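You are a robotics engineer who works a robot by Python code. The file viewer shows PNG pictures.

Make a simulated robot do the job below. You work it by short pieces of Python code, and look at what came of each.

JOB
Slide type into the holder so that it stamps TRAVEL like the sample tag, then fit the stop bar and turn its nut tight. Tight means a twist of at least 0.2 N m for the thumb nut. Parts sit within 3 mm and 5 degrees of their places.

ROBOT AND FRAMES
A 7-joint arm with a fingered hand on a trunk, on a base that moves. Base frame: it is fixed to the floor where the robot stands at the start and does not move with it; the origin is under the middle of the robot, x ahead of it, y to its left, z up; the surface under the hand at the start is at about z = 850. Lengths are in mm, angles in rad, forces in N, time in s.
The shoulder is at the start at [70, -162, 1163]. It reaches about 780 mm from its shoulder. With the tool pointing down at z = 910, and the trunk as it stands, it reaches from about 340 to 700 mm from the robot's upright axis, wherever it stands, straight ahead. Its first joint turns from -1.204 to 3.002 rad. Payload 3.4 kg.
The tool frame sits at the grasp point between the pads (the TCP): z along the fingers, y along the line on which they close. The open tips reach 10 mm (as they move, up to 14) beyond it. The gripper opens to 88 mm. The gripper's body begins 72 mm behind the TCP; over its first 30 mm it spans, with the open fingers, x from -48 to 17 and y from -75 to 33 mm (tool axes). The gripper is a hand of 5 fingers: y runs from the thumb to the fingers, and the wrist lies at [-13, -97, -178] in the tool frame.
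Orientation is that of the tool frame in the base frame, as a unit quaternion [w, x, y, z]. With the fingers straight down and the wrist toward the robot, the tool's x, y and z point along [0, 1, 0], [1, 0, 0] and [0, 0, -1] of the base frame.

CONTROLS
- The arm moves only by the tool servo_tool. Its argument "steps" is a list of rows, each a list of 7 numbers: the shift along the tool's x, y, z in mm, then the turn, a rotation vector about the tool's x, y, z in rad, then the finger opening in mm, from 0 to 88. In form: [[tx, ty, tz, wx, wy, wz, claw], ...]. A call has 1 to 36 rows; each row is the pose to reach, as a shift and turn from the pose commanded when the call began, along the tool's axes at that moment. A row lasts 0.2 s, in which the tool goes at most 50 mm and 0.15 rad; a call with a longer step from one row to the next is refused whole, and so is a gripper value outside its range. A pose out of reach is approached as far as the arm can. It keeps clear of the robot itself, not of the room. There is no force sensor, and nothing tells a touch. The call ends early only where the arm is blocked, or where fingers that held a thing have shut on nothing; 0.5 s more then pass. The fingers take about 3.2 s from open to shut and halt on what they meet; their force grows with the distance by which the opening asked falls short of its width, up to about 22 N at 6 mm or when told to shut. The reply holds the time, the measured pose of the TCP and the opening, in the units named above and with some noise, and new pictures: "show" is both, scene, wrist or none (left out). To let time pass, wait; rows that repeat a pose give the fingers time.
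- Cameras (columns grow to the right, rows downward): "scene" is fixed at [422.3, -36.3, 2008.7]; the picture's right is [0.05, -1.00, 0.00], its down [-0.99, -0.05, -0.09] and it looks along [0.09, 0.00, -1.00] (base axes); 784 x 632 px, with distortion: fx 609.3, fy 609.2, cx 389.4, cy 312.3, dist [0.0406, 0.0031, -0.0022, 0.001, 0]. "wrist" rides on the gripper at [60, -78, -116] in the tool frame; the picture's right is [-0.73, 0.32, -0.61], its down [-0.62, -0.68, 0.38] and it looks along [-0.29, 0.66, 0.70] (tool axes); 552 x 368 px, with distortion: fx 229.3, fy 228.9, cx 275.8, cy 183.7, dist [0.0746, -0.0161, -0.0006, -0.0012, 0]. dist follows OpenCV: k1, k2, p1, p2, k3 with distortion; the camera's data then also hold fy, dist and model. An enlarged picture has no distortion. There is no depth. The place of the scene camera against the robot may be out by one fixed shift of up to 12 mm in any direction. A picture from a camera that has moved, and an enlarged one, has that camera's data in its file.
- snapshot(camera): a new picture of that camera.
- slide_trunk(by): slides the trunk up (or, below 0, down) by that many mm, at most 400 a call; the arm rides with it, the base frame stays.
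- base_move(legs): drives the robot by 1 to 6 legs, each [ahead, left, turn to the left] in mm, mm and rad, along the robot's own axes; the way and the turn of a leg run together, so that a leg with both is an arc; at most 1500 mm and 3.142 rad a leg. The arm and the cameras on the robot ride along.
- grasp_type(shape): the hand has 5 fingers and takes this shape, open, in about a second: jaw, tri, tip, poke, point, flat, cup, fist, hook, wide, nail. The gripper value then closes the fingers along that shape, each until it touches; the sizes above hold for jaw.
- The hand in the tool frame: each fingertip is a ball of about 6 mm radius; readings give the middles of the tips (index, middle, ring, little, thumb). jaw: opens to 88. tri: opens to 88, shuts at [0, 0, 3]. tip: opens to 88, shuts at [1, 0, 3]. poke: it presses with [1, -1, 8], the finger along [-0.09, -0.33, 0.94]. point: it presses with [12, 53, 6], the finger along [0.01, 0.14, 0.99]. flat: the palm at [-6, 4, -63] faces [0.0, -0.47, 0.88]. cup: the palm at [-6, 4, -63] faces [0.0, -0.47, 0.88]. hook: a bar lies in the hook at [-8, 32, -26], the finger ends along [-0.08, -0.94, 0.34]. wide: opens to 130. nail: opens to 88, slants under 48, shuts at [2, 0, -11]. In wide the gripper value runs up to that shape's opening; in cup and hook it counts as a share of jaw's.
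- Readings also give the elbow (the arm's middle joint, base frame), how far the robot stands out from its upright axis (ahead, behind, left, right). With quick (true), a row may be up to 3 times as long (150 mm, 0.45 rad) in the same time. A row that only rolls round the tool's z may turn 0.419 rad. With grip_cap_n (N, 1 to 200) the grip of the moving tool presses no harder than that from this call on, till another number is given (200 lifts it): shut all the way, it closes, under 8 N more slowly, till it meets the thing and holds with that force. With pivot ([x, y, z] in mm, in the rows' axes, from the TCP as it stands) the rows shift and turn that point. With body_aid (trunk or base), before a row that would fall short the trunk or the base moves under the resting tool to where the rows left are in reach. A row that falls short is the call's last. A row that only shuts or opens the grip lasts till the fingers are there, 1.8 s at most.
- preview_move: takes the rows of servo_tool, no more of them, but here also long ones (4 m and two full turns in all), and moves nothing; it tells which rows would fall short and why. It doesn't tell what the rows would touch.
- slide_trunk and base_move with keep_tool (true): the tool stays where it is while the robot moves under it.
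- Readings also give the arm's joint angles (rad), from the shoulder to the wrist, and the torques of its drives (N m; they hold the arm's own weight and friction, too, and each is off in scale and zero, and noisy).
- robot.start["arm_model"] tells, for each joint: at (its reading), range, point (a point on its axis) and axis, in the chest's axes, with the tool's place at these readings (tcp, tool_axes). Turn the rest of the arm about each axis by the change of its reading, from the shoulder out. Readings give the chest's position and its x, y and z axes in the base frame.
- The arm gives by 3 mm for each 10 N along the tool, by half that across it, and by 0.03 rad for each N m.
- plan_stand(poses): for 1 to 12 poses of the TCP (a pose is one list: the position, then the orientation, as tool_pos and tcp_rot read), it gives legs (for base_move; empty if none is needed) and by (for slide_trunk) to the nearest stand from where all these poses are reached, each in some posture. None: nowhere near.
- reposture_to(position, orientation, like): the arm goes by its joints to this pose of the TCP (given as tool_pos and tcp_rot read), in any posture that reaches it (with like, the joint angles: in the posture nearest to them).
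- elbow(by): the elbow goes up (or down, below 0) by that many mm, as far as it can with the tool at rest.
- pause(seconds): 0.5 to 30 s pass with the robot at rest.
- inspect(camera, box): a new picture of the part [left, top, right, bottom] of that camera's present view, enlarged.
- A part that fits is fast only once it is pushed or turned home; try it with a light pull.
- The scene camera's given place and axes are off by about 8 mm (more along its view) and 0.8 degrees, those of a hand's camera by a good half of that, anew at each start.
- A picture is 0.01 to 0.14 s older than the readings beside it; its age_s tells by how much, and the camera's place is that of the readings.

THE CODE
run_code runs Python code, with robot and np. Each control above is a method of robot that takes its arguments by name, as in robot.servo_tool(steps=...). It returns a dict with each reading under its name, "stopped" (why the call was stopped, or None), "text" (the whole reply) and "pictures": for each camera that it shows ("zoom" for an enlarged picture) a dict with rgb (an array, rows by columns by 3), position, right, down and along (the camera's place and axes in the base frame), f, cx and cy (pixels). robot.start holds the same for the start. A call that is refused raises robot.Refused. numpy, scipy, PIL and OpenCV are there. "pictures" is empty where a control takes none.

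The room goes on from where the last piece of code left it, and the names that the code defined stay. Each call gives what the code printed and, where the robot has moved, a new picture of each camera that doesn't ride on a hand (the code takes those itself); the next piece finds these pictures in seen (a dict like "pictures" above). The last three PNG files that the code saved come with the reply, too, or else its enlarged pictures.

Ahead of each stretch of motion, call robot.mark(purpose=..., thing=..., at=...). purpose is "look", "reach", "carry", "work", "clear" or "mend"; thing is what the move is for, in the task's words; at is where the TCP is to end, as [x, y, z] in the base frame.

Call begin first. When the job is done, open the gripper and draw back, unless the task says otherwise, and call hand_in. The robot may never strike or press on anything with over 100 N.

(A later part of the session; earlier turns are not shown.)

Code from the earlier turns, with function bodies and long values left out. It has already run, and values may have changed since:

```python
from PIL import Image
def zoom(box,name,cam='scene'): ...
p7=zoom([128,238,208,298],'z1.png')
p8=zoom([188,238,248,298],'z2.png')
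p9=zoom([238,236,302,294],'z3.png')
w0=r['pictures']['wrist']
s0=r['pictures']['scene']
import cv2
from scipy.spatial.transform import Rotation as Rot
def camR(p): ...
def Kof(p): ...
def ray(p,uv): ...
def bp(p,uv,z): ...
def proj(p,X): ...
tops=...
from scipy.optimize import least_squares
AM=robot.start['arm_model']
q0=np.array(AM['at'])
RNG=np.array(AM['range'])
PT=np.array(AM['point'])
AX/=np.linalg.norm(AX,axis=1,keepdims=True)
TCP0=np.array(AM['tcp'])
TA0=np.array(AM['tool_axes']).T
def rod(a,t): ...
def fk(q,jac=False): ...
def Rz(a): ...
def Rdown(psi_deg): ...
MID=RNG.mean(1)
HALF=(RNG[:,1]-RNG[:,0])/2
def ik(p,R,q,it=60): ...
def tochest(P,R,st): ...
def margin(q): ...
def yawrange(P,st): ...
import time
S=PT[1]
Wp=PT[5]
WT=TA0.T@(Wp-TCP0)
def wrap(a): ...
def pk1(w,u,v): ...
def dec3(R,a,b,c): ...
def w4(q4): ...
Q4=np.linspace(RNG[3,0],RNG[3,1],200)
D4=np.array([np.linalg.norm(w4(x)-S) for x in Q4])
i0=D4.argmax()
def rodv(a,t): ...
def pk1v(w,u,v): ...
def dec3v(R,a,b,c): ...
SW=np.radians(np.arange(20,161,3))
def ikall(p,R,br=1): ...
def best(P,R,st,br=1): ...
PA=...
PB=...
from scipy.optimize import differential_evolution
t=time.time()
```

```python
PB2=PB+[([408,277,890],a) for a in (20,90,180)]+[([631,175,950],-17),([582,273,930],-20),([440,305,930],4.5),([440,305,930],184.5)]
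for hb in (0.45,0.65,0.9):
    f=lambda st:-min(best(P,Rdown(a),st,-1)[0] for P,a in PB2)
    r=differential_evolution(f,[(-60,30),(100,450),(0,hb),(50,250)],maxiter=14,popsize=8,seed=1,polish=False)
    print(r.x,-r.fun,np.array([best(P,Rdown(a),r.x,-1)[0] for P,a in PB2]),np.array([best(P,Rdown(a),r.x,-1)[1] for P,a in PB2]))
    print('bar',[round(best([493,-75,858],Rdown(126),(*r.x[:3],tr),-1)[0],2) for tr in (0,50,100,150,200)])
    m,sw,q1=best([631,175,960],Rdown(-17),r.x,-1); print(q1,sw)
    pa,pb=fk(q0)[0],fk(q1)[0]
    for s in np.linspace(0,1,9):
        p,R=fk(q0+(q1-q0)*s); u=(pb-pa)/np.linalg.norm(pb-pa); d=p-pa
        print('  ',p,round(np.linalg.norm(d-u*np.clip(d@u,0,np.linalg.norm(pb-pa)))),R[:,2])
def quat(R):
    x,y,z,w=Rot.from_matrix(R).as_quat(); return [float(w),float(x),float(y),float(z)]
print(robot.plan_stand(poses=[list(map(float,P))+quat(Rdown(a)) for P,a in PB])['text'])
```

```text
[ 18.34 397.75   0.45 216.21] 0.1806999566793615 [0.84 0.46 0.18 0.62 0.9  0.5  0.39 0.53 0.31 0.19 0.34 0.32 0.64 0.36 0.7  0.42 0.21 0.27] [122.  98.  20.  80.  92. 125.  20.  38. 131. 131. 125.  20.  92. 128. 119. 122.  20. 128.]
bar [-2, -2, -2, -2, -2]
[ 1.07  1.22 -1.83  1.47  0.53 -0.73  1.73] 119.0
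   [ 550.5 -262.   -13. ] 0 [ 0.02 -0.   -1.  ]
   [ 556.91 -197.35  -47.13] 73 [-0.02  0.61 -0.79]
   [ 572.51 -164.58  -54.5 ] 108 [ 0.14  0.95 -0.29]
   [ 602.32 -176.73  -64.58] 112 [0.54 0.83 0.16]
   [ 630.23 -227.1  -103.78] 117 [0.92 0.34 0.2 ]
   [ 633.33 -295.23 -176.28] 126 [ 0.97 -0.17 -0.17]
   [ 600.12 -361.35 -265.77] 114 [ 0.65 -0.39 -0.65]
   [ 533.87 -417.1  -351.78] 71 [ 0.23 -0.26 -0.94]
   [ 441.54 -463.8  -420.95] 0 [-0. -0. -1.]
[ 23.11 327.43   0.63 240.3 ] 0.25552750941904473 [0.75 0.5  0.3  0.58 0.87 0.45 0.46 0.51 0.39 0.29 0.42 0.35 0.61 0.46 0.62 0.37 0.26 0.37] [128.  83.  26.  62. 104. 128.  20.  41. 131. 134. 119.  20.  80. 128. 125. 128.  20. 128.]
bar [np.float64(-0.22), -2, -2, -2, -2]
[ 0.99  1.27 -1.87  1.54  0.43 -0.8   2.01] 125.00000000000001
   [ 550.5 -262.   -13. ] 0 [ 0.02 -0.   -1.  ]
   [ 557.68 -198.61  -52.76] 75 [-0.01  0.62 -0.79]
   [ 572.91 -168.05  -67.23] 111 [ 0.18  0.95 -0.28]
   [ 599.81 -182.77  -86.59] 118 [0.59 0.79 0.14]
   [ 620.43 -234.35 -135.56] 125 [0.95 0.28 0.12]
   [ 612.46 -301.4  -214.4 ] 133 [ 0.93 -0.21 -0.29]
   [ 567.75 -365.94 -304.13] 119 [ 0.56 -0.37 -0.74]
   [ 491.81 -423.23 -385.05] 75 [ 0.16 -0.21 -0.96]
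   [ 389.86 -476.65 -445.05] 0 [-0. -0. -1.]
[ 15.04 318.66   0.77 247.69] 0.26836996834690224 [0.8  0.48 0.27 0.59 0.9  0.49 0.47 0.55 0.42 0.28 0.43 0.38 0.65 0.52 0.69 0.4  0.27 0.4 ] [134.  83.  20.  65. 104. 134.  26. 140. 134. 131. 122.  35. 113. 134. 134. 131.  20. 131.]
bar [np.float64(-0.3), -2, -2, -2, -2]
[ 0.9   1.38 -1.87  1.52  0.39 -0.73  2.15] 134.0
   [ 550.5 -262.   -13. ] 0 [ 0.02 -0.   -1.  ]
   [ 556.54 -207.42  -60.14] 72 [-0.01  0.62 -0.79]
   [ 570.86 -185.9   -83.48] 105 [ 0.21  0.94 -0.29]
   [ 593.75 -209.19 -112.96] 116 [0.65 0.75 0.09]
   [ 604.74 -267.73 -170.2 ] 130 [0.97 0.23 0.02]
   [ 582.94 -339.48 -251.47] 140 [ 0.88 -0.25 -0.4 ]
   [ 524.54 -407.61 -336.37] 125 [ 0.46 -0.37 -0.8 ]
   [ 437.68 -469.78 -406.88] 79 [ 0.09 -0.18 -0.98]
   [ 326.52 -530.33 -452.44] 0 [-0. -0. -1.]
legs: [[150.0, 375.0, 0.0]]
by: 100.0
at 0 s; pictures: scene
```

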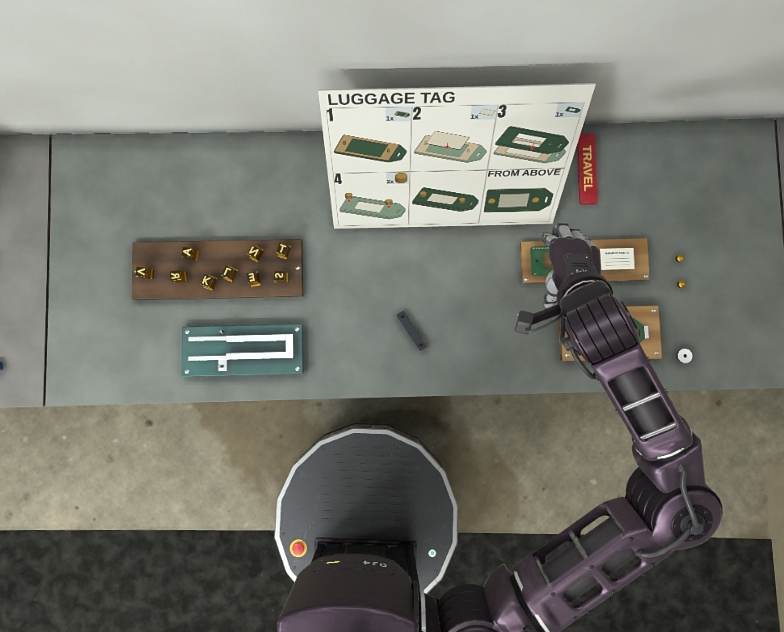

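```python
def pathmargin(poses,st,br=-1):
    prevQ=None
    for P,a in poses:
        Q=ikall(*tochest(P,Rdown(a),st),br)
        if np.isnan(Q).all(): return -2
        M=np.minimum(Q-RNG[:,0],RNG[:,1]-Q); M[:,3]-=0.2
        m=np.minimum(M.min(1),np.abs(Q[:,5]))
        if prevQ is None: val=m
        else:
            ok=np.abs(Q[:,None]-prevQ[None]).max(2)<0.8
            val=np.minimum(m,np.where(ok,val[None],-1).max(1))
        prevQ=Q
    return val.max()
def seg(P0,a0,P1,a1,Pend):
    n=max(3,int(abs(a1-a0)/15)+1)
    L=[(P0,a0)]+[(np.array(P0)+(np.array(P1)-P0)*s+[0,0,35],a0+(a1-a0)*s) for s in np.linspace(0,1,n)]+[(P1,a1),(Pend,a1)]
    return L
B0=[440,300,880]
paths=[seg([631,175,880],-17,B0,4.5,[451,170,880]),seg([571,368,880],102,B0,184.5,[450,188,880]),seg([616,351,880],85,B0,4.5,[448,206,880]),
 seg([574,432,880],89,B0,184.5,[447,224,880]),seg([575,228,880],14,B0,4.5,[445,242,880]),seg([582,273,880],-20,B0,184.5,[444,260,880])]
res=[]
for x in(-30,30):
 for y in(200,280,360):
  for h in(0,0.3,0.6,0.9):
   for tr in(120,180,240):
    st=(x,y,h,tr); v=[pathmargin(p,st) for p in paths]; res.append((min(v),st,np.array(v)))
res.sort(key=lambda r:-r[0])
for r in res[:14]: print(r)
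st=res[0][1]
for P in (B0,[616,351,880]):
  print(P,np.degrees(SW[::4]))
  for a in range(-30,211,20):
    Q=ikall(*tochest(P,Rdown(a),st),-1); M=np.minimum(Q-RNG[:,0],RNG[:,1]-Q)
    print(a,M.min(1)[::4],M.argmin(1)[::4]+1)
```

```text
(np.float64(0.2698629762102098), (30, 360, 0.6, 240), array([0.29, 0.27, 0.29, 0.33, 0.29, 0.36]))
(np.float64(0.2596587614620908), (30, 280, 0.9, 240), array([0.26, 0.38, 0.26, 0.42, 0.26, 0.36]))
(np.float64(0.2594056541068894), (30, 280, 0.6, 240), array([0.26, 0.36, 0.26, 0.36, 0.26, 0.33]))
(np.float64(0.2292660490214271), (30, 360, 0.9, 240), array([0.25, 0.23, 0.25, 0.31, 0.25, 0.39]))
(np.float64(0.1619236957123189), (30, 200, 0.9, 240), array([0.16, 0.43, 0.16, 0.43, 0.16, 0.31]))
(np.float64(0.16037743172589924), (-30, 280, 0.9, 180), array([0.18, 0.26, 0.16, 0.29, 0.18, 0.29]))
(np.float64(0.14770429290785314), (-30, 200, 0.6, 120), array([0.15, 0.16, 0.15, 0.16, 0.15, 0.16]))
(np.float64(0.14346478100407212), (30, 360, 0.3, 180), array([0.14, 0.23, 0.14, 0.24, 0.14, 0.24]))
(np.float64(0.14158124072252232), (-30, 360, 0.9, 180), array([0.17, 0.14, 0.17, 0.21, 0.17, 0.27]))
(np.float64(0.10647241736383939), (-30, 200, 0.9, 180), array([0.14, 0.28, 0.11, 0.28, 0.14, 0.28]))
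(np.float64(0.105681170103606), (30, 200, 0.3, 120), array([0.12, 0.19, 0.11, 0.19, 0.11, 0.19]))
(np.float64(0.10541194461079922), (-30, 280, 0.6, 120), array([0.11, 0.17, 0.11, 0.17, 0.11, 0.17]))
(np.float64(0.09417258973147469), (30, 280, 0.3, 180), array([0.09, 0.24, 0.09, 0.24, 0.09, 0.24]))
(np.float64(0.07653678325097313), (-30, 200, 0.9, 120), array([0.08, 0.21, 0.08, 0.21, 0.08, 0.21]))
[440, 300, 880] [ 20.  32.  44.  56.  68.  80.  92. 104. 116. 128. 140. 152.]
-30 [ 0.12  0.05 -0.01 -0.06 -0.09 -0.11 -0.1  -0.08 -0.04  0.01 -0.07 -0.15] [6 6 6 6 6 6 6 6 6 6 7 3]
-10 [ 0.41  0.35  0.29  0.24  0.19  0.15  0.12  0.1   0.09  0.09  0.1  -0.07] [6 6 6 6 6 6 6 6 6 6 6 3]
10 [0.43 0.58 0.57 0.55 0.52 0.48 0.44 0.4  0.36 0.31 0.28 0.06] [2 6 6 6 6 6 6 6 6 6 6 3]
30 [0.39 0.54 0.65 0.64 0.64 0.67 0.67 0.67 0.67 0.64 0.56 0.19] [2 2 1 1 1 4 4 4 4 6 3 3]
50 [0.33 0.45 0.56 0.67 0.65 0.67 0.72 0.74 0.74 0.74 0.69 0.26] [6 6 6 1 1 1 1 4 4 4 3 3]
70 [0.11 0.24 0.38 0.52 0.67 0.73 0.78 0.84 0.84 0.84 0.68 0.25] [6 6 6 6 6 1 1 4 4 4 3 3]
90 [-0.09  0.04  0.18  0.32  0.48  0.63  0.79  0.95  0.92  0.41  0.12 -0.04] [6 6 6 6 6 6 6 6 5 5 5 7]
110 [-0.26 -0.14 -0.01  0.13  0.28  0.43  0.58  0.72  0.74  0.41 -0.05  0.02] [6 6 6 6 6 6 6 6 5 5 5 5]
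130 [-0.4  -0.29 -0.17 -0.04  0.1   0.24  0.38  0.51  0.64  0.47  0.15 -0.22] [6 6 6 6 6 6 6 6 6 5 5 5]
150 [-0.52 -0.42 -0.31 -0.19 -0.06  0.07  0.21  0.34  0.46  0.56  0.3  -0.  ] [6 6 6 6 6 6 6 6 6 5 5 5]
170 [-0.6  -0.52 -0.42 -0.31 -0.19 -0.06  0.07  0.2   0.32  0.43  0.28  0.02] [6 6 6 6 6 6 6 6 6 6 3 3]
190 [-0.66 -0.6  -0.51 -0.41 -0.29 -0.17 -0.04  0.09  0.22  0.34  0.22 -0.02] [6 6 6 6 6 6 6 6 6 6 3 3]
210 [-0.69 -0.64 -0.57 -0.48 -0.37 -0.25 -0.12  0.01  0.15  0.28  0.17 -0.06] [6 6 6 6 6 6 6 6 6 6 3 3]
[616, 351, 880] [ 20.  32.  44.  56.  68.  80.  92. 104. 116. 128. 140. 152.]
-30 [ 0.25  0.21  0.19  0.18  0.19  0.21  0.25  0.3   0.37  0.38  0.15 -0.07] [6 6 6 6 6 6 6 6 6 3 3 3]
-10 [ 0.44  0.42  0.4   0.4   0.41  0.43  0.45  0.49  0.53  0.42  0.17 -0.05] [6 6 6 6 6 6 6 6 6 3 3 3]
10 [ 0.58  0.59  0.61  0.63  0.66  0.68  0.71  0.74  0.77  0.49  0.22 -0.02] [6 6 6 6 6 6 6 6 6 3 3 3]
30 [0.59 0.65 0.71 0.78 0.85 0.92 0.98 1.03 0.89 0.57 0.28 0.03] [6 6 6 6 6 6 6 6 3 3 3 3]
50 [ 0.48  0.57  0.66  0.76  0.86  0.97  1.06  1.06  0.95  0.15 -0.02  0.04] [6 6 6 6 6 6 4 4 3 7 7 7]
70 [ 0.33  0.41  0.49  0.59  0.68  0.78  0.84  0.57  0.22 -0.18  0.05  0.15] [6 6 6 6 6 6 4 5 5 5 5 3]
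90 [ 0.21  0.26  0.31  0.36  0.41  0.44  0.44  0.4   0.15 -0.1  -0.21  0.04] [6 6 6 6 6 4 4 5 5 5 5 5]
110 [nan nan nan nan nan nan nan nan nan nan nan nan] [1 1 1 1 1 1 1 1 1 1 1 1]
130 [nan nan nan nan nan nan nan nan nan nan nan nan] [1 1 1 1 1 1 1 1 1 1 1 1]
150 [nan nan nan nan nan nan nan nan nan nan nan nan] [1 1 1 1 1 1 1 1 1 1 1 1]
170 [nan nan nan nan nan nan nan nan nan nan nan nan] [1 1 1 1 1 1 1 1 1 1 1 1]
190 [nan nan nan nan nan nan nan nan nan nan nan nan] [1 1 1 1 1 1 1 1 1 1 1 1]
210 [nan nan nan nan nan nan nan nan nan nan nan nan] [1 1 1 1 1 1 1 1 1 1 1 1]
at 0 s; pictures: none, as the robot has not moved
```

```python
LOG=[]
def upd(r):
    global cur
    cur=r; LOG.append({k:v for k,v in r.items() if k not in('pictures','text')}); return r
def Rof(r):
    w,x,y,z=r['tcp_rot']; return Rot.from_quat([x,y,z,w]).as_matrix()
def brief(r):
    R=Rof(r)
    print('stop',r['stopped'],'pos',r['tool_pos'],'yaw %.2f'%np.degrees(np.arctan2(R[1,1],R[0,1])),'z',np.round(R[:,2],3).tolist(),'open',r['opening'],'q',r['joint angles'],'base',r['robot x, y, heading'],'chest z',r['chest position'][2])
def leg_to(x,y,h,r):
    x0,y0,h0=r['robot x, y, heading']; th=h-h0
    d=Rz(-h0-th/2)@np.array([x-x0,y-y0,0])/np.sinc(th/2/np.pi)
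    return [float(d[0]),float(d[1]),float(th)]
robot.mark(purpose='reach',thing='type T',at=[631,175,950])
r=upd(robot.slide_trunk(by=240)); brief(r)
r=upd(robot.base_move(legs=[leg_to(25,310,0.7,r)])); brief(r); print(r['text'])
```

```text
stop None pos [579.2, -267.5, 1377.0] yaw -0.16 z [-0.001, -0.001, -1.0] open 87.7 q [1.815, 0.983, -1.379, 1.607, -1.805, 1.429, -2.522] base [-0.1, -0.4, -0.004] chest z 1406.5
stop None pos [635.0, 488.1, 1378.4] yaw 40.71 z [0.001, -0.003, -1.0] open 87.7 q [1.815, 0.946, -1.386, 1.58, -1.813, 1.431, -2.517] base [21.4, 308.8, 0.711] chest z 1405.6
time: 6.3
tool_pos: [635.0, 488.1, 1378.4]
tcp_rot: [0.001, 0.417, 0.909, -0.001]
opening: 87.7
shape: jaw
fingertips: [[5.5, 48.6, 1.8], [-9.3, 50.0, 2.9], [-23.2, 50.3, 0.3], [-36.2, 47.8, -16.6], [-0.4, -49.3, 1.2]]
joint angles: [1.815, 0.946, -1.386, 1.58, -1.813, 1.431, -2.517]
joint torques: [12.96, -2.36, 5.62, -1.49, -0.18, -0.53, 0.07]
elbow: [481.9, 183.0, 1456.7]
trunk travel left (down, up): [-891.0, 49.0]
robot x, y, heading: [21.4, 308.8, 0.711]
stands out: [643.0, 261.0, 261.0, 474.0]
chest position: [37.1, 308.3, 1405.6]
chest axes: [[0.7564, 0.654, -0.007], [-0.654, 0.7565, 0.0065], [0.0096, -0.0004, 1.0]]
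at 6 s; pictures: scene
```

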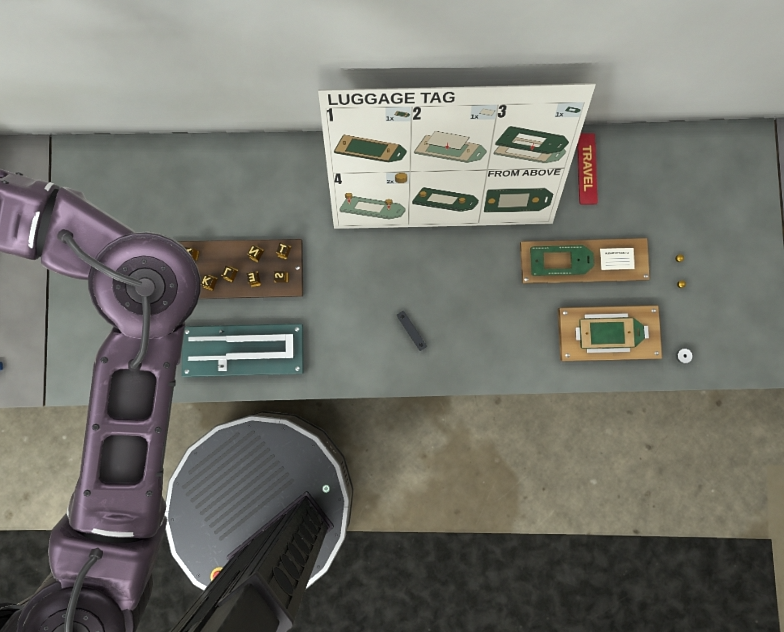

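```python
def stand(r):
    x,y,h=r['robot x, y, heading']; return (x,y,h,r['chest position'][2]-1164.7)
def tobase(p,st):
    x,y,h,tr=st; return np.array([x,y,0])+Rz(h)@(np.array([13.6,-3,1164.7+tr])+p)
r=upd(robot.grasp_type(shape='tri')); print(r['fingertips'],r['opening'])
st=stand(cur); qa=np.array(cur['joint angles'])
P1=[570,225,1020]
Q=ikall(*tochest(P1,Rdown(-8),st),-1)
for s,q in list(zip(np.degrees(SW),Q))[::5]: print(round(s),q,margin(q).min().round(2))
qb=Q[np.argmin(abs(np.degrees(SW)-92))]
for s in np.linspace(0,1,11):
    p,R,J,ps=fk(qa+(qb-qa)*s,True); print(tobase(p,st),tobase(ps[3],st),tobase(ps[5],st))
print('board',bp(s0,[(333,228),(551,224)],850),bp(s0,[(319,90),(596,84)],1085))
```

```text
[[7.3, 49.1, 1.5], [-7.2, 49.3, 2.5], [-21.7, -6.9, -43.8], [-30.7, -8.2, -47.3], [-0.4, -49.3, 1.2]] 86.2
20 [-0.12  0.26  0.53  2.    0.04 -1.43  0.42] -0.02
35 [-0.22  0.44  0.4   2.    0.12 -1.41  0.66] 0.0
50 [-0.3   0.63  0.27  2.    0.19 -1.38  0.9 ] 0.04
65 [-0.35  0.83  0.14  2.    0.26 -1.32  1.13] 0.09
80 [-0.38  1.04 -0.    2.    0.31 -1.26  1.36] 0.16
95 [-0.32  1.24 -0.22  2.    0.34 -1.18  1.6 ] 0.23
110 [ 0.08  1.42 -0.77  2.    0.36 -1.1   1.84] 0.31
125 [ 1.53  1.42 -2.38  2.    0.35 -1.02  2.1 ] 0.18
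140 [ 1.92  1.23 -2.93  2.    0.32 -0.94  2.36] -0.36
155 [ 1.97  1.03  3.14  2.    0.26 -0.87  2.65] -0.58
[ 620.16  484.96 1388.44] [ 480.78  180.93 1461.93] [ 551.57  411.91 1564.89]
[ 569.6   546.15 1356.88] [ 485.04  177.28 1421.91] [ 561.7   412.68 1509.52]
[ 535.92  582.28 1359.16] [ 483.04  168.21 1383.97] [ 566.58  406.56 1455.89]
[ 537.46  592.66 1373.65] [ 475.45  154.32 1349.8 ] [ 566.49  394.33 1405.24]
[ 572.21  578.95 1374.29] [ 463.17  136.48 1320.81] [ 561.81  376.9  1358.63]
[ 621.53  544.3  1344.81] [ 447.32  115.69 1298.03] [ 553.07  355.32 1317.01]
[ 662.23  493.29 1285.22] [ 429.13   93.07 1282.14] [ 540.88  330.72 1281.06]
[ 678.15  431.47 1208.27] [ 409.89   69.79 1273.33] [ 525.97  304.31 1251.21]
[ 664.76  364.07 1130.55] [ 390.84   46.97 1271.44] [ 509.1   277.31 1227.59]
[ 626.29  294.67 1065.2 ] [ 373.15   25.66 1275.86] [ 491.03  250.88 1209.97]
[ 570.11  224.97 1019.97] [ 357.77    6.74 1285.68] [ 472.46  226.04 1197.83]
board [[ 683.86   86.52  850.  ]
 [ 713.04 -332.43  850.  ]] [[ 847.47   96.33 1085.  ]
 [ 877.69 -333.8  1085.  ]]
at 7 s; pictures: scene
```

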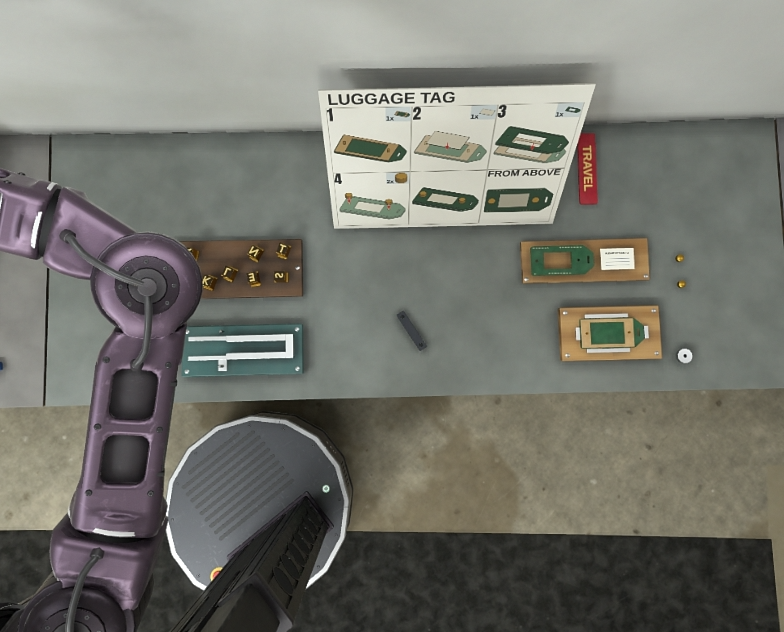

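```python
P1=[580,215,1000]
Q=ikall(*tochest(P1,Rdown(-10),st),-1); qb=Q[np.argmin(abs(np.degrees(SW)-104))]; print(qb)
robot.mark(purpose='reach',thing='type T',at=[631,175,880])
r=upd(robot.reposture_to(position=P1,orientation=quat(Rdown(-10)),like=[float(x) for x in qb])); brief(r)
V={}
def wsnap(name,save='w.png'):
    p=robot.snapshot(camera='wrist')['pictures']['wrist']
    p['tool']=(np.array(cur['tool_pos']),Rof(cur)); V[name]=p
    if save: Image.fromarray(p['rgb']).resize((1104,736),Image.LANCZOS).save(save)
    return p
p=wsnap('a1'); print({k:v for k,v in p.items() if k!='rgb'})
for i in range(4):
    q=robot.snapshot(camera='wrist')['pictures']['wrist']; print(q['position'],q['along'].tolist())
```

```text
[-0.13  1.31 -0.51  1.91  0.34 -1.09  1.75]
stop None pos [579.6, 215.8, 1000.3] yaw -9.90 z [-0.003, 0.0, -1.0] open 86.2 q [-0.18, 1.335, -0.48, 1.967, 0.311, -1.122, 1.792] base [21.3, 308.8, 0.711] chest z 1404.2
{'position': array([ 511.9,  288.2, 1116.9]), 'right': array([ 0.19, -0.77,  0.61]), 'down': array([-0.78, -0.5 , -0.38]), 'along': array([ 0.6, -0.4, -0.7]), 'f': 229.3, 'cx': 275.8, 'cy': 183.7, 'fy': 228.9, 'dist': array([ 0.07, -0.02, -0.  , -0.  ,  0.  ]), 'model': 'radial', 'age_s': 0.112, 'tool': (array([ 579.6,  215.8, 1000.3]), array([[ 0.17,  0.99, -0.  ],
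       [ 0.99, -0.17,  0.  ],
       [-0.  , -0.  , -1.  ]]))}
[ 511.9  288.2 1116.9] [0.5976, -0.3987, -0.6957]
[ 511.9  288.2 1116.9] [0.5976, -0.3987, -0.6957]
[ 511.9  288.2 1116.9] [0.5976, -0.3987, -0.6957]
[ 511.9  288.2 1116.9] [0.5976, -0.3987, -0.6957]
at 12 s; pictures: scene, w.png
```

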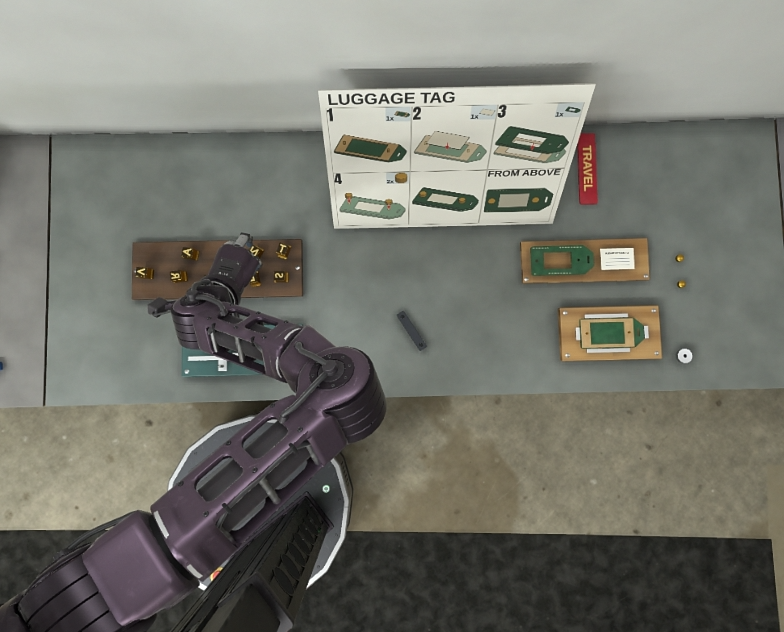

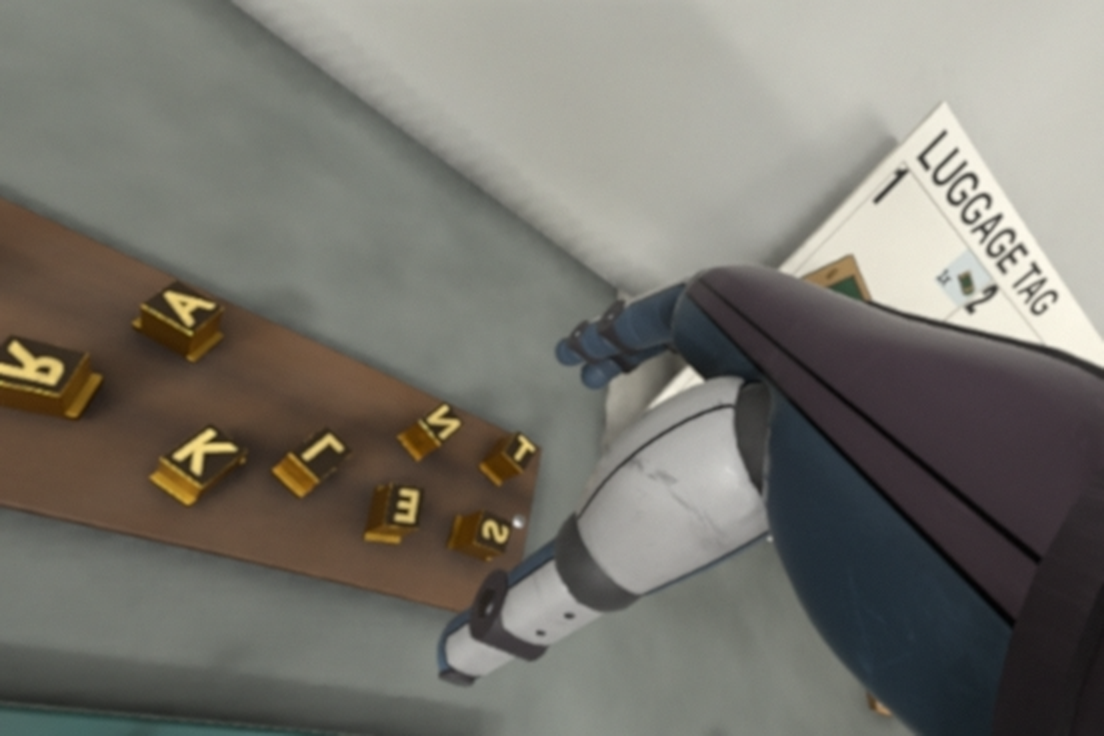

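```python
def wz(name,box,save):
    p=robot.inspect(camera='wrist',box=[int(b) for b in box])['pictures']['zoom']
    p['tool']=(np.array(cur['tool_pos']),Rof(cur)); p['view']=len(LOG); V[name]=p
    if save: Image.fromarray(p['rgb']).save(save)
    return p
def mosaic(name,k=5.0):
    # sharp undistorted picture of the whole wrist view, from enlarged tiles
    F=229.3*k; W,H=int(540*k),int(364*k); CX,CY=W/2,H/2
    out=np.zeros((H,W,3),np.float32); wt=np.zeros((H,W),np.float32)
    for i in range(5):
        for j in range(5):
            x0=i*108; y0=j*72
            p=robot.inspect(camera='wrist',box=[x0,y0,x0+120,y0+80])['pictures']['zoom']
            s=F/p['f']; M=np.array([[s,0,CX-s*p['cx']],[0,s,CY-s*p['cy']]])
            h,w=p['rgb'].shape[:2]
            m=np.outer(np.minimum(np.arange(h),np.arange(h)[::-1]).clip(0,30),np.minimum(np.arange(w),np.arange(w)[::-1]).clip(0,30)).astype(np.float32)
            mw=cv2.warpAffine(m,M,(W,H))
            out+=cv2.warpAffine(p['rgb'].astype(np.float32),M,(W,H),flags=cv2.INTER_LINEAR)*mw[...,None]; wt+=mw
    img=(out/np.maximum(wt,1e-6)[...,None]).clip(0,255).astype(np.uint8)
    q={kk:p[kk] for kk in('position','right','down','along')}; q.update(f=F,cx=CX,cy=CY,rgb=img,tool=(np.array(cur['tool_pos']),Rof(cur)),tips=np.array(cur['fingertips']),name=name)
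    V[name]=q; return q
t=time.time()
m=mosaic('a1'); print(time.time()-t,m['rgb'].shape)
Image.fromarray(m['rgb'][650:1450,0:1400]).save('w.png')
```

```text
24.368496894836426 (1820, 2700, 3)
at 12 s; pictures: w.png
```

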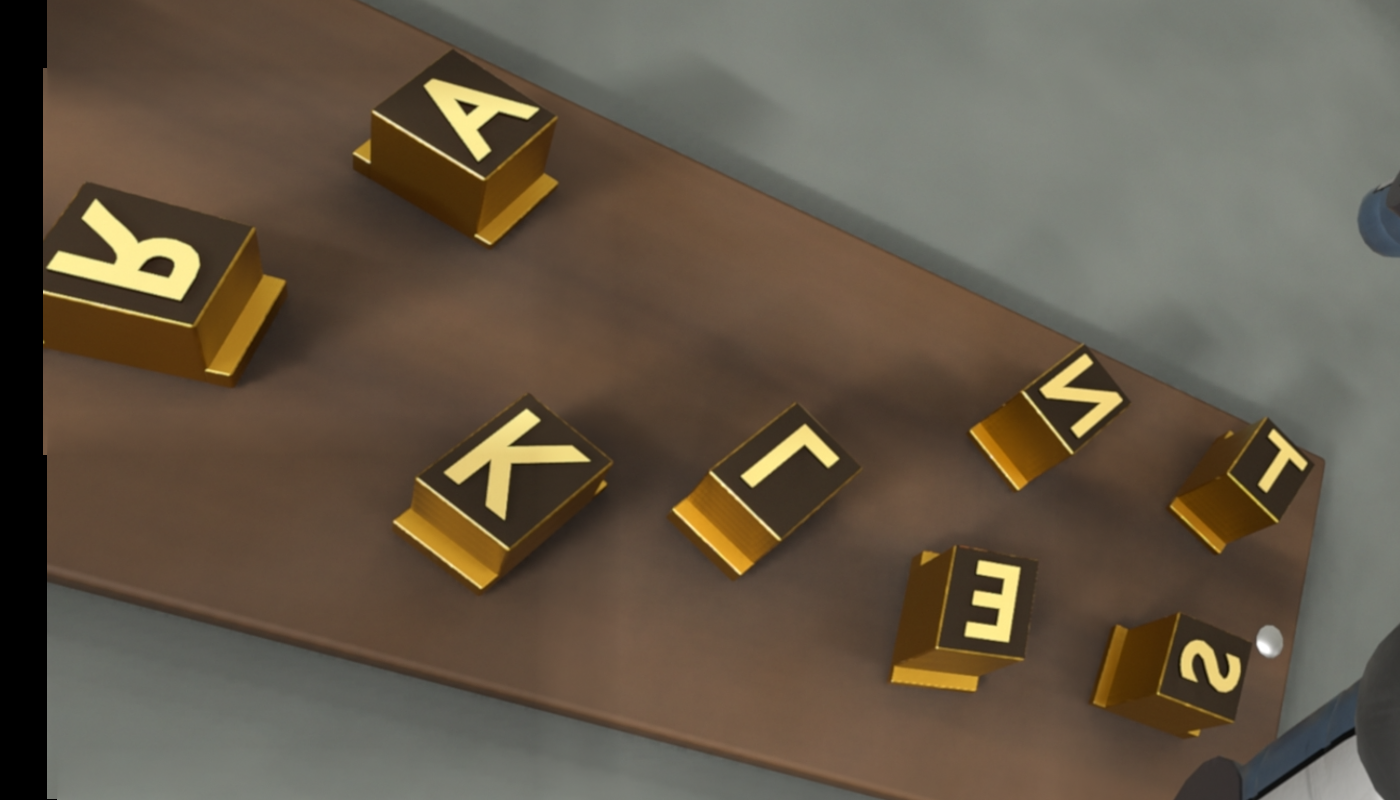

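```python
UP={'A':85,'V':-90.9,'R':-77.8,'L':160.2,'K':164.4,'N':-24.7,'T':-16.6,'E':13.7,'S':-87}
# nominal hand-eye
Rt,pt=Rof(robot.start),np.array(robot.start['tool_pos'])
HE=[(Rt.T@(w0['position']-pt),Rt.T@camR(w0))]
pt,Rt=V['a1']['tool']; HE.append((Rt.T@(V['a1']['position']-pt),Rt.T@camR(V['a1'])))
print(HE[0][0],HE[1][0],Rot.from_matrix(HE[0][1].T@HE[1][1]).as_rotvec()*1000)
HEp=(HE[0][0]+HE[1][0])/2; HER=Rot.from_matrix([h[1] for h in HE]).mean().as_matrix()
PAR={}; PRI={}
def addpar(n,v,s): PAR[n]=np.array(v,float); PRI[n]=(np.array(v,float),np.array(s,float)*np.ones(len(v)))
addpar('sc',[0]*6,[10,10,14,14,14,14]); addpar('he',[0]*6,[4,4,4,7,7,7])
addpar('dim',[19.6,17.6,27,3,26],[2,2,3,2,4]); addpar('ztray',[858],[15])
for k,(p,c) in tops.items():
    X=bp(p,c,885).mean(0); addpar('t'+k,[X[0],X[1],UP[k]],[50,50,10])
def rv(v): return Rot.from_rotvec(np.array(v)*1e-3).as_matrix()
def toolpose(p,P=None):
    P=P or PAR
    Rc=camR(p); Rt=Rc@HER.T; pt=p['position']-Rt@HEp
    d=P.get('v'+p['name'],np.zeros(6))
    return pt+d[:3],rv(d[3:])@Rt
def campose(p,P=None):
    P=P or PAR
    if 'tool' not in p: return p['position']+P['sc'][:3],rv(P['sc'][3:])@camR(p)
    pt,Rt=toolpose(p,P)
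    return pt+Rt@(HEp+P['he'][:3]),Rt@rv(P['he'][3:])@HER
def cal(p,P=None):
    o,R=campose(p,P); q=dict(p); q.update(position=o,right=R[:,0],down=R[:,1],along=R[:,2]); return q
SG=np.array([[1,1],[1,-1],[-1,-1],[-1,1.]])
def typelocal(P):
    D,W,F,ft,H=P['dim']
    return np.vstack([np.c_[SG*[D/2,W/2],[H]*4],np.c_[SG*[F/2,W/2],[ft]*4],np.c_[SG*[F/2,W/2],[0]*4],np.c_[SG*[D/2,W/2],[ft]*4]])
def traypts(k):
    def f(P):
        x,y,a=P['t'+k]; return typelocal(P)@Rz(np.radians(a)).T+[x,y,P['ztray'][0]]
    return f
OBS=[]
def pj(p,X,P=None):
    o,R=campose(p,P); c=(np.atleast_2d(X)-o)@R; return c[:,:2]/c[:,2:]*p['f']+[p['cx'],p['cy']]
def addobs(p,fn,uv,cand,shift=None,sig=1.5,tag=''):
    uv=np.array(uv,float).reshape(-1,2); cand=np.array(list(cand)); pr=pj(p,fn(PAR)[cand])
    if 'tool' in p and 'v'+p['name'] not in PAR: addpar('v'+p['name'],[0]*6,[.35,.35,.35,2,2,2])
    if shift is None:
        opts=[uv[0]-x for x in pr]
        shift=min(opts,key=lambda s:np.linalg.norm(uv[:,None]-s-pr[None],axis=2).min(1).sum())
    idx=cand[np.linalg.norm(uv[:,None]-shift-pr[None],axis=2).argmin(1)]
    OBS.append(dict(p=p,fn=fn,idx=idx,uv=uv,sig=sig,tag=tag)); return shift
def solve(verbose=True):
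    names=list(PAR); n=np.cumsum([0]+[len(PAR[k]) for k in names])
    def un(x): return {k:x[n[i]:n[i+1]] for i,k in enumerate(names)}
    def res(x,parts=False):
        P=un(x); cache={}; out=[]
        for o in OBS:
            p=o['p']
            if id(p) not in cache: cache[id(p)]=campose(p,P)
            c0,R=cache[id(p)]; c=(o['fn'](P)[o['idx']]-c0)@R
            out.append(((c[:,:2]/c[:,2:]*p['f']+[p['cx'],p['cy']]-o['uv'])/o['sig']).ravel())
        if parts: return out
        return np.concatenate(out+[(P[k]-PRI[k][0])/PRI[k][1] for k in names])
    s=least_squares(res,np.concatenate([PAR[k] for k in names]),loss='soft_l1',f_scale=2.5,x_scale='jac',max_nfev=30)
    PAR.update({k:v.copy() for k,v in un(s.x).items()})
    global SD
    SD=un(np.sqrt(np.diag(np.linalg.inv(s.jac.T@s.jac))))
    if verbose:
        print('cost',s.cost,'bad',[(o['tag'],np.round(e*o['sig'],1).tolist()) for o,e in zip(OBS,res(s.x,True)) if np.abs(e).max()>2.5])
def show(*ks):
    for k in ks: print(k,PAR[k],'+-',SD[k])
for k,(p,c) in tops.items(): addobs(p,traypts(k),c,range(4),np.zeros(2),1.0,'s'+k)
for k,p,c in [('A',p7,[(692,148),(676,238)]),('V',p7,[(243,331),(234,423)]),('R',p7,[(561,349),(574,440)]),('K',p8,[(236,520),(330,553),(386,422),(292,391)]),('L',p8,[(446,424),(538,463),(602,336),(511,298)]),('N',p9,[(166,236),(255,284),(327,153),(233,105)]),('T',p9,[(475,218),(571,252)]),('E',p9,[(185,555),(286,535)])]:
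    addobs(p,traypts(k),c,range(4,8),np.zeros(2),2.0,'sf'+k)
A1={'A':([(453,50),(557,118),(484,179),(373,110)],[(353,154),(490,242),(558,181)]),
'R':([(85,182),(256,229),(192,326)],[(229,376),(287,281)]),
'K':([(529,394),(613,462),(508,547),(416,477)],[(393,521),(480,587)]),
'L':([(797,403),(861,467),(779,541),(709,473)],[(672,511),(738,574)]),
'N':([(1084,345),(1130,403),(1073,452),(1022,391)],[(971,429),(1019,487)]),
'T':([(1266,418),(1313,466),(1277,523),(1227,473)],[(1173,502),(1221,550)]),
'E':([(955,546),(1038,558),(1023,659),(937,649)],[(893,680),(976,689)]),
'S':([(1179,613),(1250,637),(1232,722),(1157,693)],[])}
for k,(a,b) in A1.items():
    s=addobs(V['a1'],traypts(k),np.array(a)+[0,650],range(4),tag='a1'+k)
    if b: addobs(V['a1'],traypts(k),np.array(b)+[0,650],range(4,8),s,tag='a1f'+k)
    if k=='R': addobs(V['a1'],traypts(k),[(233,386+650)],range(8,12),s,tag='a1b')
    if k=='A': addobs(V['a1'],traypts(k),[(353,165+650)],range(8,12),s,tag='a1b'); addobs(V['a1'],traypts(k),[(475,233+650)],range(12,16),s,tag='a1i')
solve(); show(*PAR)
im=V['a1']['rgb'].copy(); pt,Rt=toolpose(V['a1'])
for tp in V['a1']['tips'][[0,1,4]]:
    X=pt+Rt@tp; uv=pj(V['a1'],X)[0]; rr=6*V['a1']['f']/((X-campose(V['a1'])[0])@campose(V['a1'])[1][:,2]); print(uv,rr)
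    cv2.circle(im,tuple(int(round(x)) for x in uv),int(rr),(255,0,0),1)
Image.fromarray(im[700:1750,1000:1800]).save('w.png')
```

```text
[  59.33  -77.87 -117.07] [  59.65  -79.47 -116.39] [ 3.49  0.64 -1.32]
cost 70.06641229936622 bad [('a1fR', [1.7, 1.9, -2.2, 3.9]), ('a1S', [-1.2, -1.2, -0.1, 4.4, 0.1, -1.2, -0.6, -0.4])]
sc [ -1.93   2.19   2.78  -6.92  -3.64 -14.05] +- [ 5.34  6.16 12.27  3.58  3.53  6.66]
he [ 0.14 -0.07  0.55  2.84 -0.39 -4.13] +- [3.71 3.67 3.8  3.57 3.01 6.47]
dim [19.46 17.48 25.55  3.74 26.  ] +- [0.27 0.24 0.37 0.58 0.66]
ztray [862.53] +- [5.58]
tA [622.77 341.33  83.29] +- [4.15 4.02 0.48]
tV [582.53 422.74 -91.42] +- [4.09 4.47 0.55]
tR [578.56 359.69 -78.32] +- [3.97 4.06 0.48]
tL [588.4  264.61 159.1 ] +- [3.93 3.77 0.48]
tK [570.59 301.6  163.03] +- [3.88 3.82 0.46]
tN [629.12 218.12 -25.56] +- [4.13 3.83 0.49]
tT [636.31 165.99 -17.49] +- [4.2  3.97 0.5 ]
tE [580.58 219.41  13.44] +- [3.9  3.77 0.49]
tS [586.22 169.   -87.91] +- [3.95 3.9  0.52]
va1 [-0.    0.   -0.   -0.01  0.22  0.33] +- [0.35 0.35 0.35 1.93 1.94 1.99]
[1401.36  852.05] 37.993204252694106
[1461.35  911.08] 36.97075695568773
[1173.55 1514.44] 58.095230593507
at 12 s; pictures: w.png
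```

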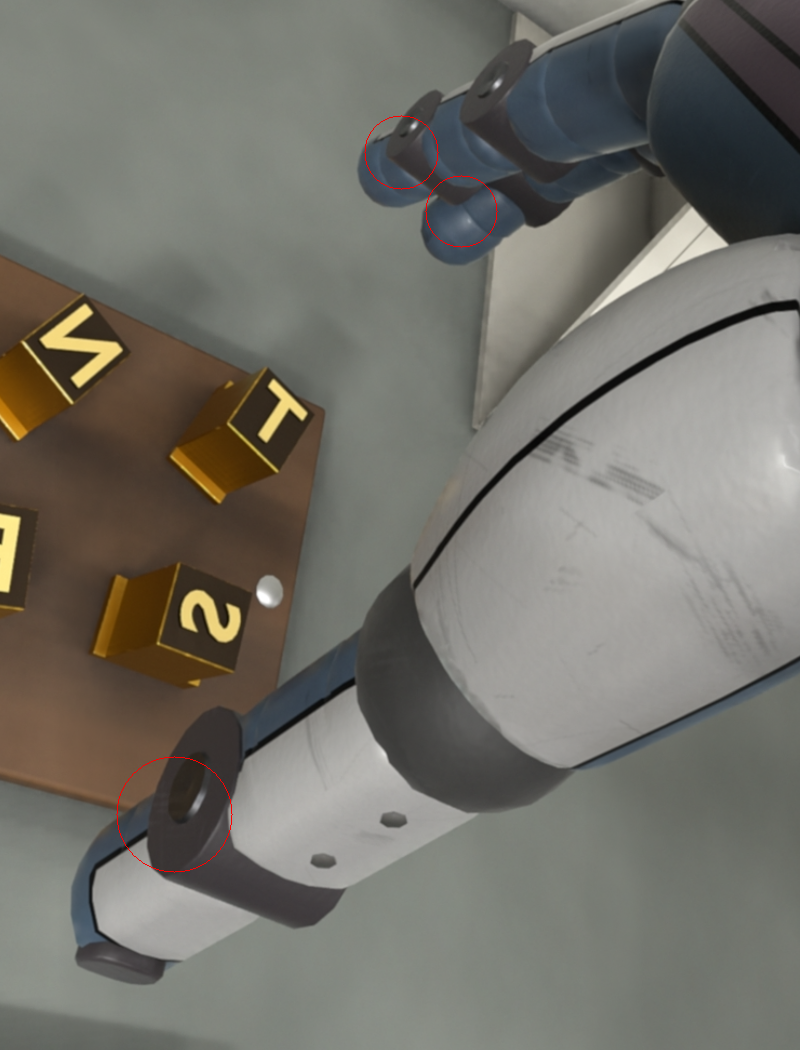

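```python
CMD=[np.array(P1,float),Rdown(-10)]; OPEN=88.
def rows_of(poses):
    p0,R0=CMD
    return [[float(x) for x in np.r_[R0.T@(np.array(p,float)-p0),Rot.from_matrix(R0.T@R).as_rotvec(),o]] for p,R,o in poses]
def rows_of(poses):
    p0,R0=CMD; out=[]; prev=np.zeros(3)
    for p,R,o in poses:
        w=Rot.from_matrix(R0.T@R).as_rotvec(); n=np.linalg.norm(w)
        if n>1e-6:
            w2=w*(1-2*np.pi/n)
            if np.linalg.norm(w2-prev)<np.linalg.norm(w-prev): w=w2
        prev=w
        out.append([float(x) for x in np.r_[R0.T@(np.array(p,float)-p0),w,o]])
    return out
YAW=-10.
HIST=[]
def go(path,preview=False,**kw):
    # path: list of (pos, yaw, opening)
    global CMD,OPEN,YAW
    poses=[(p,Rdown(a),o) for p,a,o in path]
    rows=rows_of(poses)
    if preview: return robot.preview_move(steps=rows)['text']
    r=upd(robot.servo_tool(steps=rows,**kw))
    CMD=[np.array(poses[-1][0],float),poses[-1][1]]; OPEN=path[-1][2]; YAW=path[-1][1]
    HIST.append((CMD[0].copy(),YAW,np.array(r['tool_pos']),Rof(r)))
    brief(r); print('   err',np.array(r['tool_pos'])-CMD[0],Rot.from_matrix(Rof(r)@CMD[1].T).as_rotvec()*1e3)
    if r['stopped']: print(r['text'])
    return r
def line(p1,a1,o1,n,p0=None,a0=None,o0=None,ease=True):
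    p0=CMD[0] if p0 is None else np.array(p0,float); a0=YAW if a0 is None else a0
    s=np.arange(1,n+1)/n
    if ease: s=0.5*s+0.5*s*s*(3-2*s)
    return [(p0+(np.array(p1,float)-p0)*t,a0+(a1-a0)*t,o1) for t in s]
pth=line([634,168,922],-17.5,40,9)
print(go(pth,preview=True))
r=go(pth); print(r['fingertips'])
m=mosaic('a2'); print(toolpose(m)[0],Rot.from_matrix(toolpose(m)[1]@CMD[1].T).as_rotvec()*1e3)
Image.fromarray(m['rgb'][800:1820,300:1700]).save('w.png')
```

```text
every row is in reach
fingertips at the last pose, as now bent (base frame): [[683.0, 160.0, 920.0], [680.0, 146.0, 919.0], [622.0, 150.0, 969.0], [618.0, 142.0, 974.0], [586.0, 183.0, 921.0]]
stop None pos [633.7, 168.5, 922.3] yaw -17.41 z [-0.001, 0.002, -1.0] open 40.3 q [-0.058, 1.105, -0.51, 1.477, 0.286, -0.906, 1.648] base [21.3, 308.8, 0.711] chest z 1404.2
   err [-0.3  0.5  0.3] [1.61 1.18 1.64]
[[6.8, 25.8, 3.2], [-7.1, 25.6, 3.1], [-21.1, -6.5, -46.7], [-29.9, -7.1, -52.3], [-0.1, -26.9, 2.4]]
[632.35 168.39 921.05] [0.67 2.84 1.8 ]
at 15 s; pictures: scene, w.png
```

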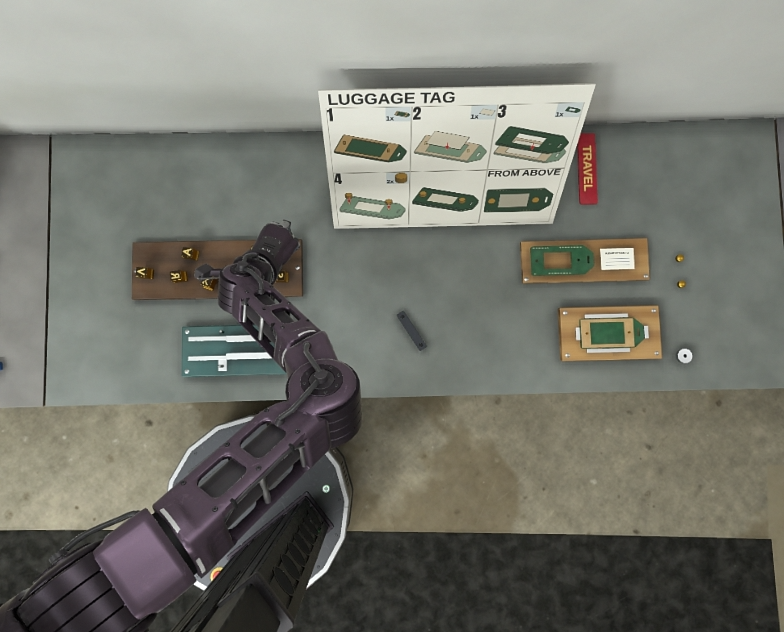

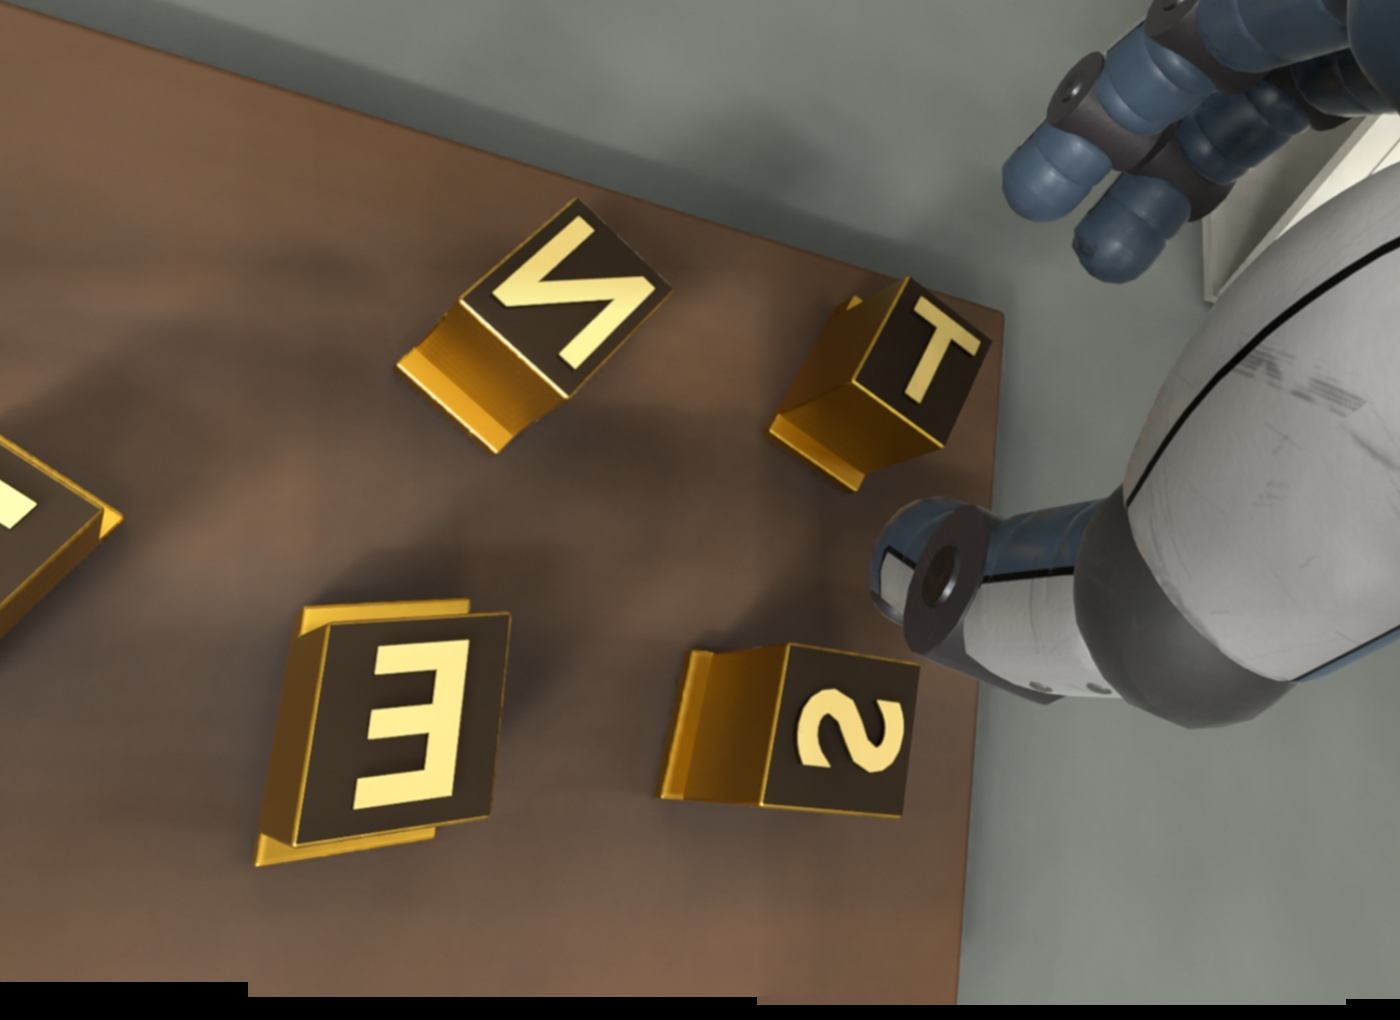

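```python
pt,Rt=V['a2']['tool']; HE.append((Rt.T@(V['a2']['position']-pt),Rt.T@camR(V['a2']))); print([h[0] for h in HE])
HEp=np.mean([h[0] for h in HE],0); HER=Rot.from_matrix([h[1] for h in HE]).mean().as_matrix()
def toolpose(p,P=None):
    P=P or PAR
    if 'Rm' not in p: p['Rm']=Rot.from_matrix([p['tool'][1],camR(p)@HER.T]).mean().as_matrix()
    d=P.get('v'+p['name'],np.zeros(6))
    return p['tool'][0]+d[:3],rv(d[3:])@p['Rm']
def addtypes(view,D,off):
    for k,(a,b) in D.items():
        s=addobs(V[view],traypts(k),np.array(a)+off,range(4),tag=view+k)
        if b: addobs(V[view],traypts(k),np.array(b)+off,range(4,8),s,sig=2.5,tag=view+'f'+k)
addtypes('a2',{'N':([(577,198),(673,290),(568,398),(460,300)],[(398,365),(496,452)]),
'T':([(908,277),(992,341),(943,448),(851,381)],[(770,430),(856,490)]),
'E':([(329,624),(511,612),(490,817),(294,846)],[(303,607),(469,599),(256,866),(434,837)]),
'S':([(789,643),(921,663),(901,817),(761,805)],[(696,651),(664,797)])},[0,800])
addobs(V['a2'],traypts('L'),[(104,508+800)],range(4),np.zeros(2),tag='a2L')
solve(); show('sc','he','dim','ztray','tT','va1','va2')
def drawtips(v,im):
    pt,Rt=toolpose(v); o,R=campose(v)
    for tp in v['tips'][[0,1,4]]:
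        X=pt+Rt@tp; uv=pj(v,X)[0]; d=(X-o)@R[:,2]; rr=6*v['f']/d; print(uv,rr,d)
        cv2.circle(im,tuple(int(round(x)) for x in uv),int(rr),(255,0,0),1)
im=V['a2']['rgb'].copy(); drawtips(V['a2'],im)
Image.fromarray(im[850:1500,1100:1550]).resize((900,1300),Image.LANCZOS).save('w.png')
im=V['a1']['rgb'].copy(); drawtips(V['a1'],im)
Image.fromarray(im[770:1000,1320:1560]).resize((960,920),Image.LANCZOS).save('w2.png')
pz=zoom([255,205,315,255],'z1.png'); print({k:v for k,v in pz.items() if k in('f','cx','cy')})
```

```text
[array([  59.33,  -77.87, -117.07]), array([  59.65,  -79.47, -116.39]), array([  59.13,  -79.78, -115.5 ])]
cost 2238.0595954504633 bad [('sL', [2.5, -1.9, 1.8, -0.7, -0.7, -1.1, 0.8, -2.6]), ('sT', [-0.3, -0.4, -1.4, -0.1, -2.5, -0.5, -1.6, -0.9]), ('sE', [3.1, 0.5, 3.1, 0.9, 3.4, 0.4, 3.3, 0.0]), ('sS', [-0.0, 3.5, -0.9, 2.0, 1.5, 1.8, 2.1, 3.4]), ('a1i', [0.0, -3.8]), ('a1fR', [2.7, 1.5, -1.5, 3.8]), ('a1E', [1.1, 1.4, 0.5, 4.5, 0.9, 1.6, 0.2, -0.0]), ('a1S', [-2.9, 2.2, -1.2, 6.5, 0.0, 1.3, -1.2, 3.6]), ('a2N', [9.1, 18.8, 10.9, 11.2, 4.5, 4.8, 1.1, 13.2]), ('a2fN', [0.3, 10.4, 8.5, 5.4]), ('a2T', [16.0, 13.6, 12.1, 7.5, 8.8, -3.3, 12.5, 4.8]), ('a2fT', [22.4, 4.5, 22.5, -1.3]), ('a2E', [-6.1, -2.1, 0.8, -4.4, -4.8, -25.4, -13.6, -20.1]), ('a2fE', [-9.0, 11.0, -1.0, 6.2, -15.6, -2.0, -1.7, -7.9]), ('a2S', [0.5, -11.5, -1.5, -19.7, -3.2, -38.5, -3.1, -28.3]), ('a2fS', [9.1, -2.5, 6.7, -12.0]), ('a2L', [-488.3, 95.6])]
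sc [ 71.7  -41.77  17.55  -2.05 -27.92  -2.87] +- [10.49  7.5  12.89  4.02  4.14  9.7 ]
he [ -3.05 104.18  18.85 -15.44  -0.98   1.08] +- [3.81 9.35 9.59 7.75 4.44 6.55]
dim [20.52 18.42 27.15  4.1  27.05] +- [0.35 0.32 0.48 0.6  0.74]
ztray [822.12] +- [14.77]
tT [747.99 141.41 -17.04] +- [8.89 4.69 0.66]
va1 [-0.27  0.41 -7.76  7.57 14.62 18.75] +- [0.37 0.4  7.96 4.1  7.83 9.77]
va2 [   0.19   -0.36   19.87 -131.92  -65.33  -26.52] +- [ 0.36  0.39  8.4   8.85 10.43 10.09]
[ 998.84 1867.85] 82.0743232330813 83.81427624403871
[1146.13 1940.2 ] 78.45933606876615 87.67599045154881
[ 512.33 3419.58] 137.35110377111533 50.08332522367862
[1142.7  1533.07] 70.14537162905093 98.06776755532991
[1263.66 1605.85] 66.70552407739822 103.12489250542903
[ -70.84 5060.27] 200.04183227548808 34.3878073988373
{'f': 7772.1, 'cx': 1720.8, 'cy': 1364.7}
at 15 s; pictures: w.png, w2.png, z1.png
```

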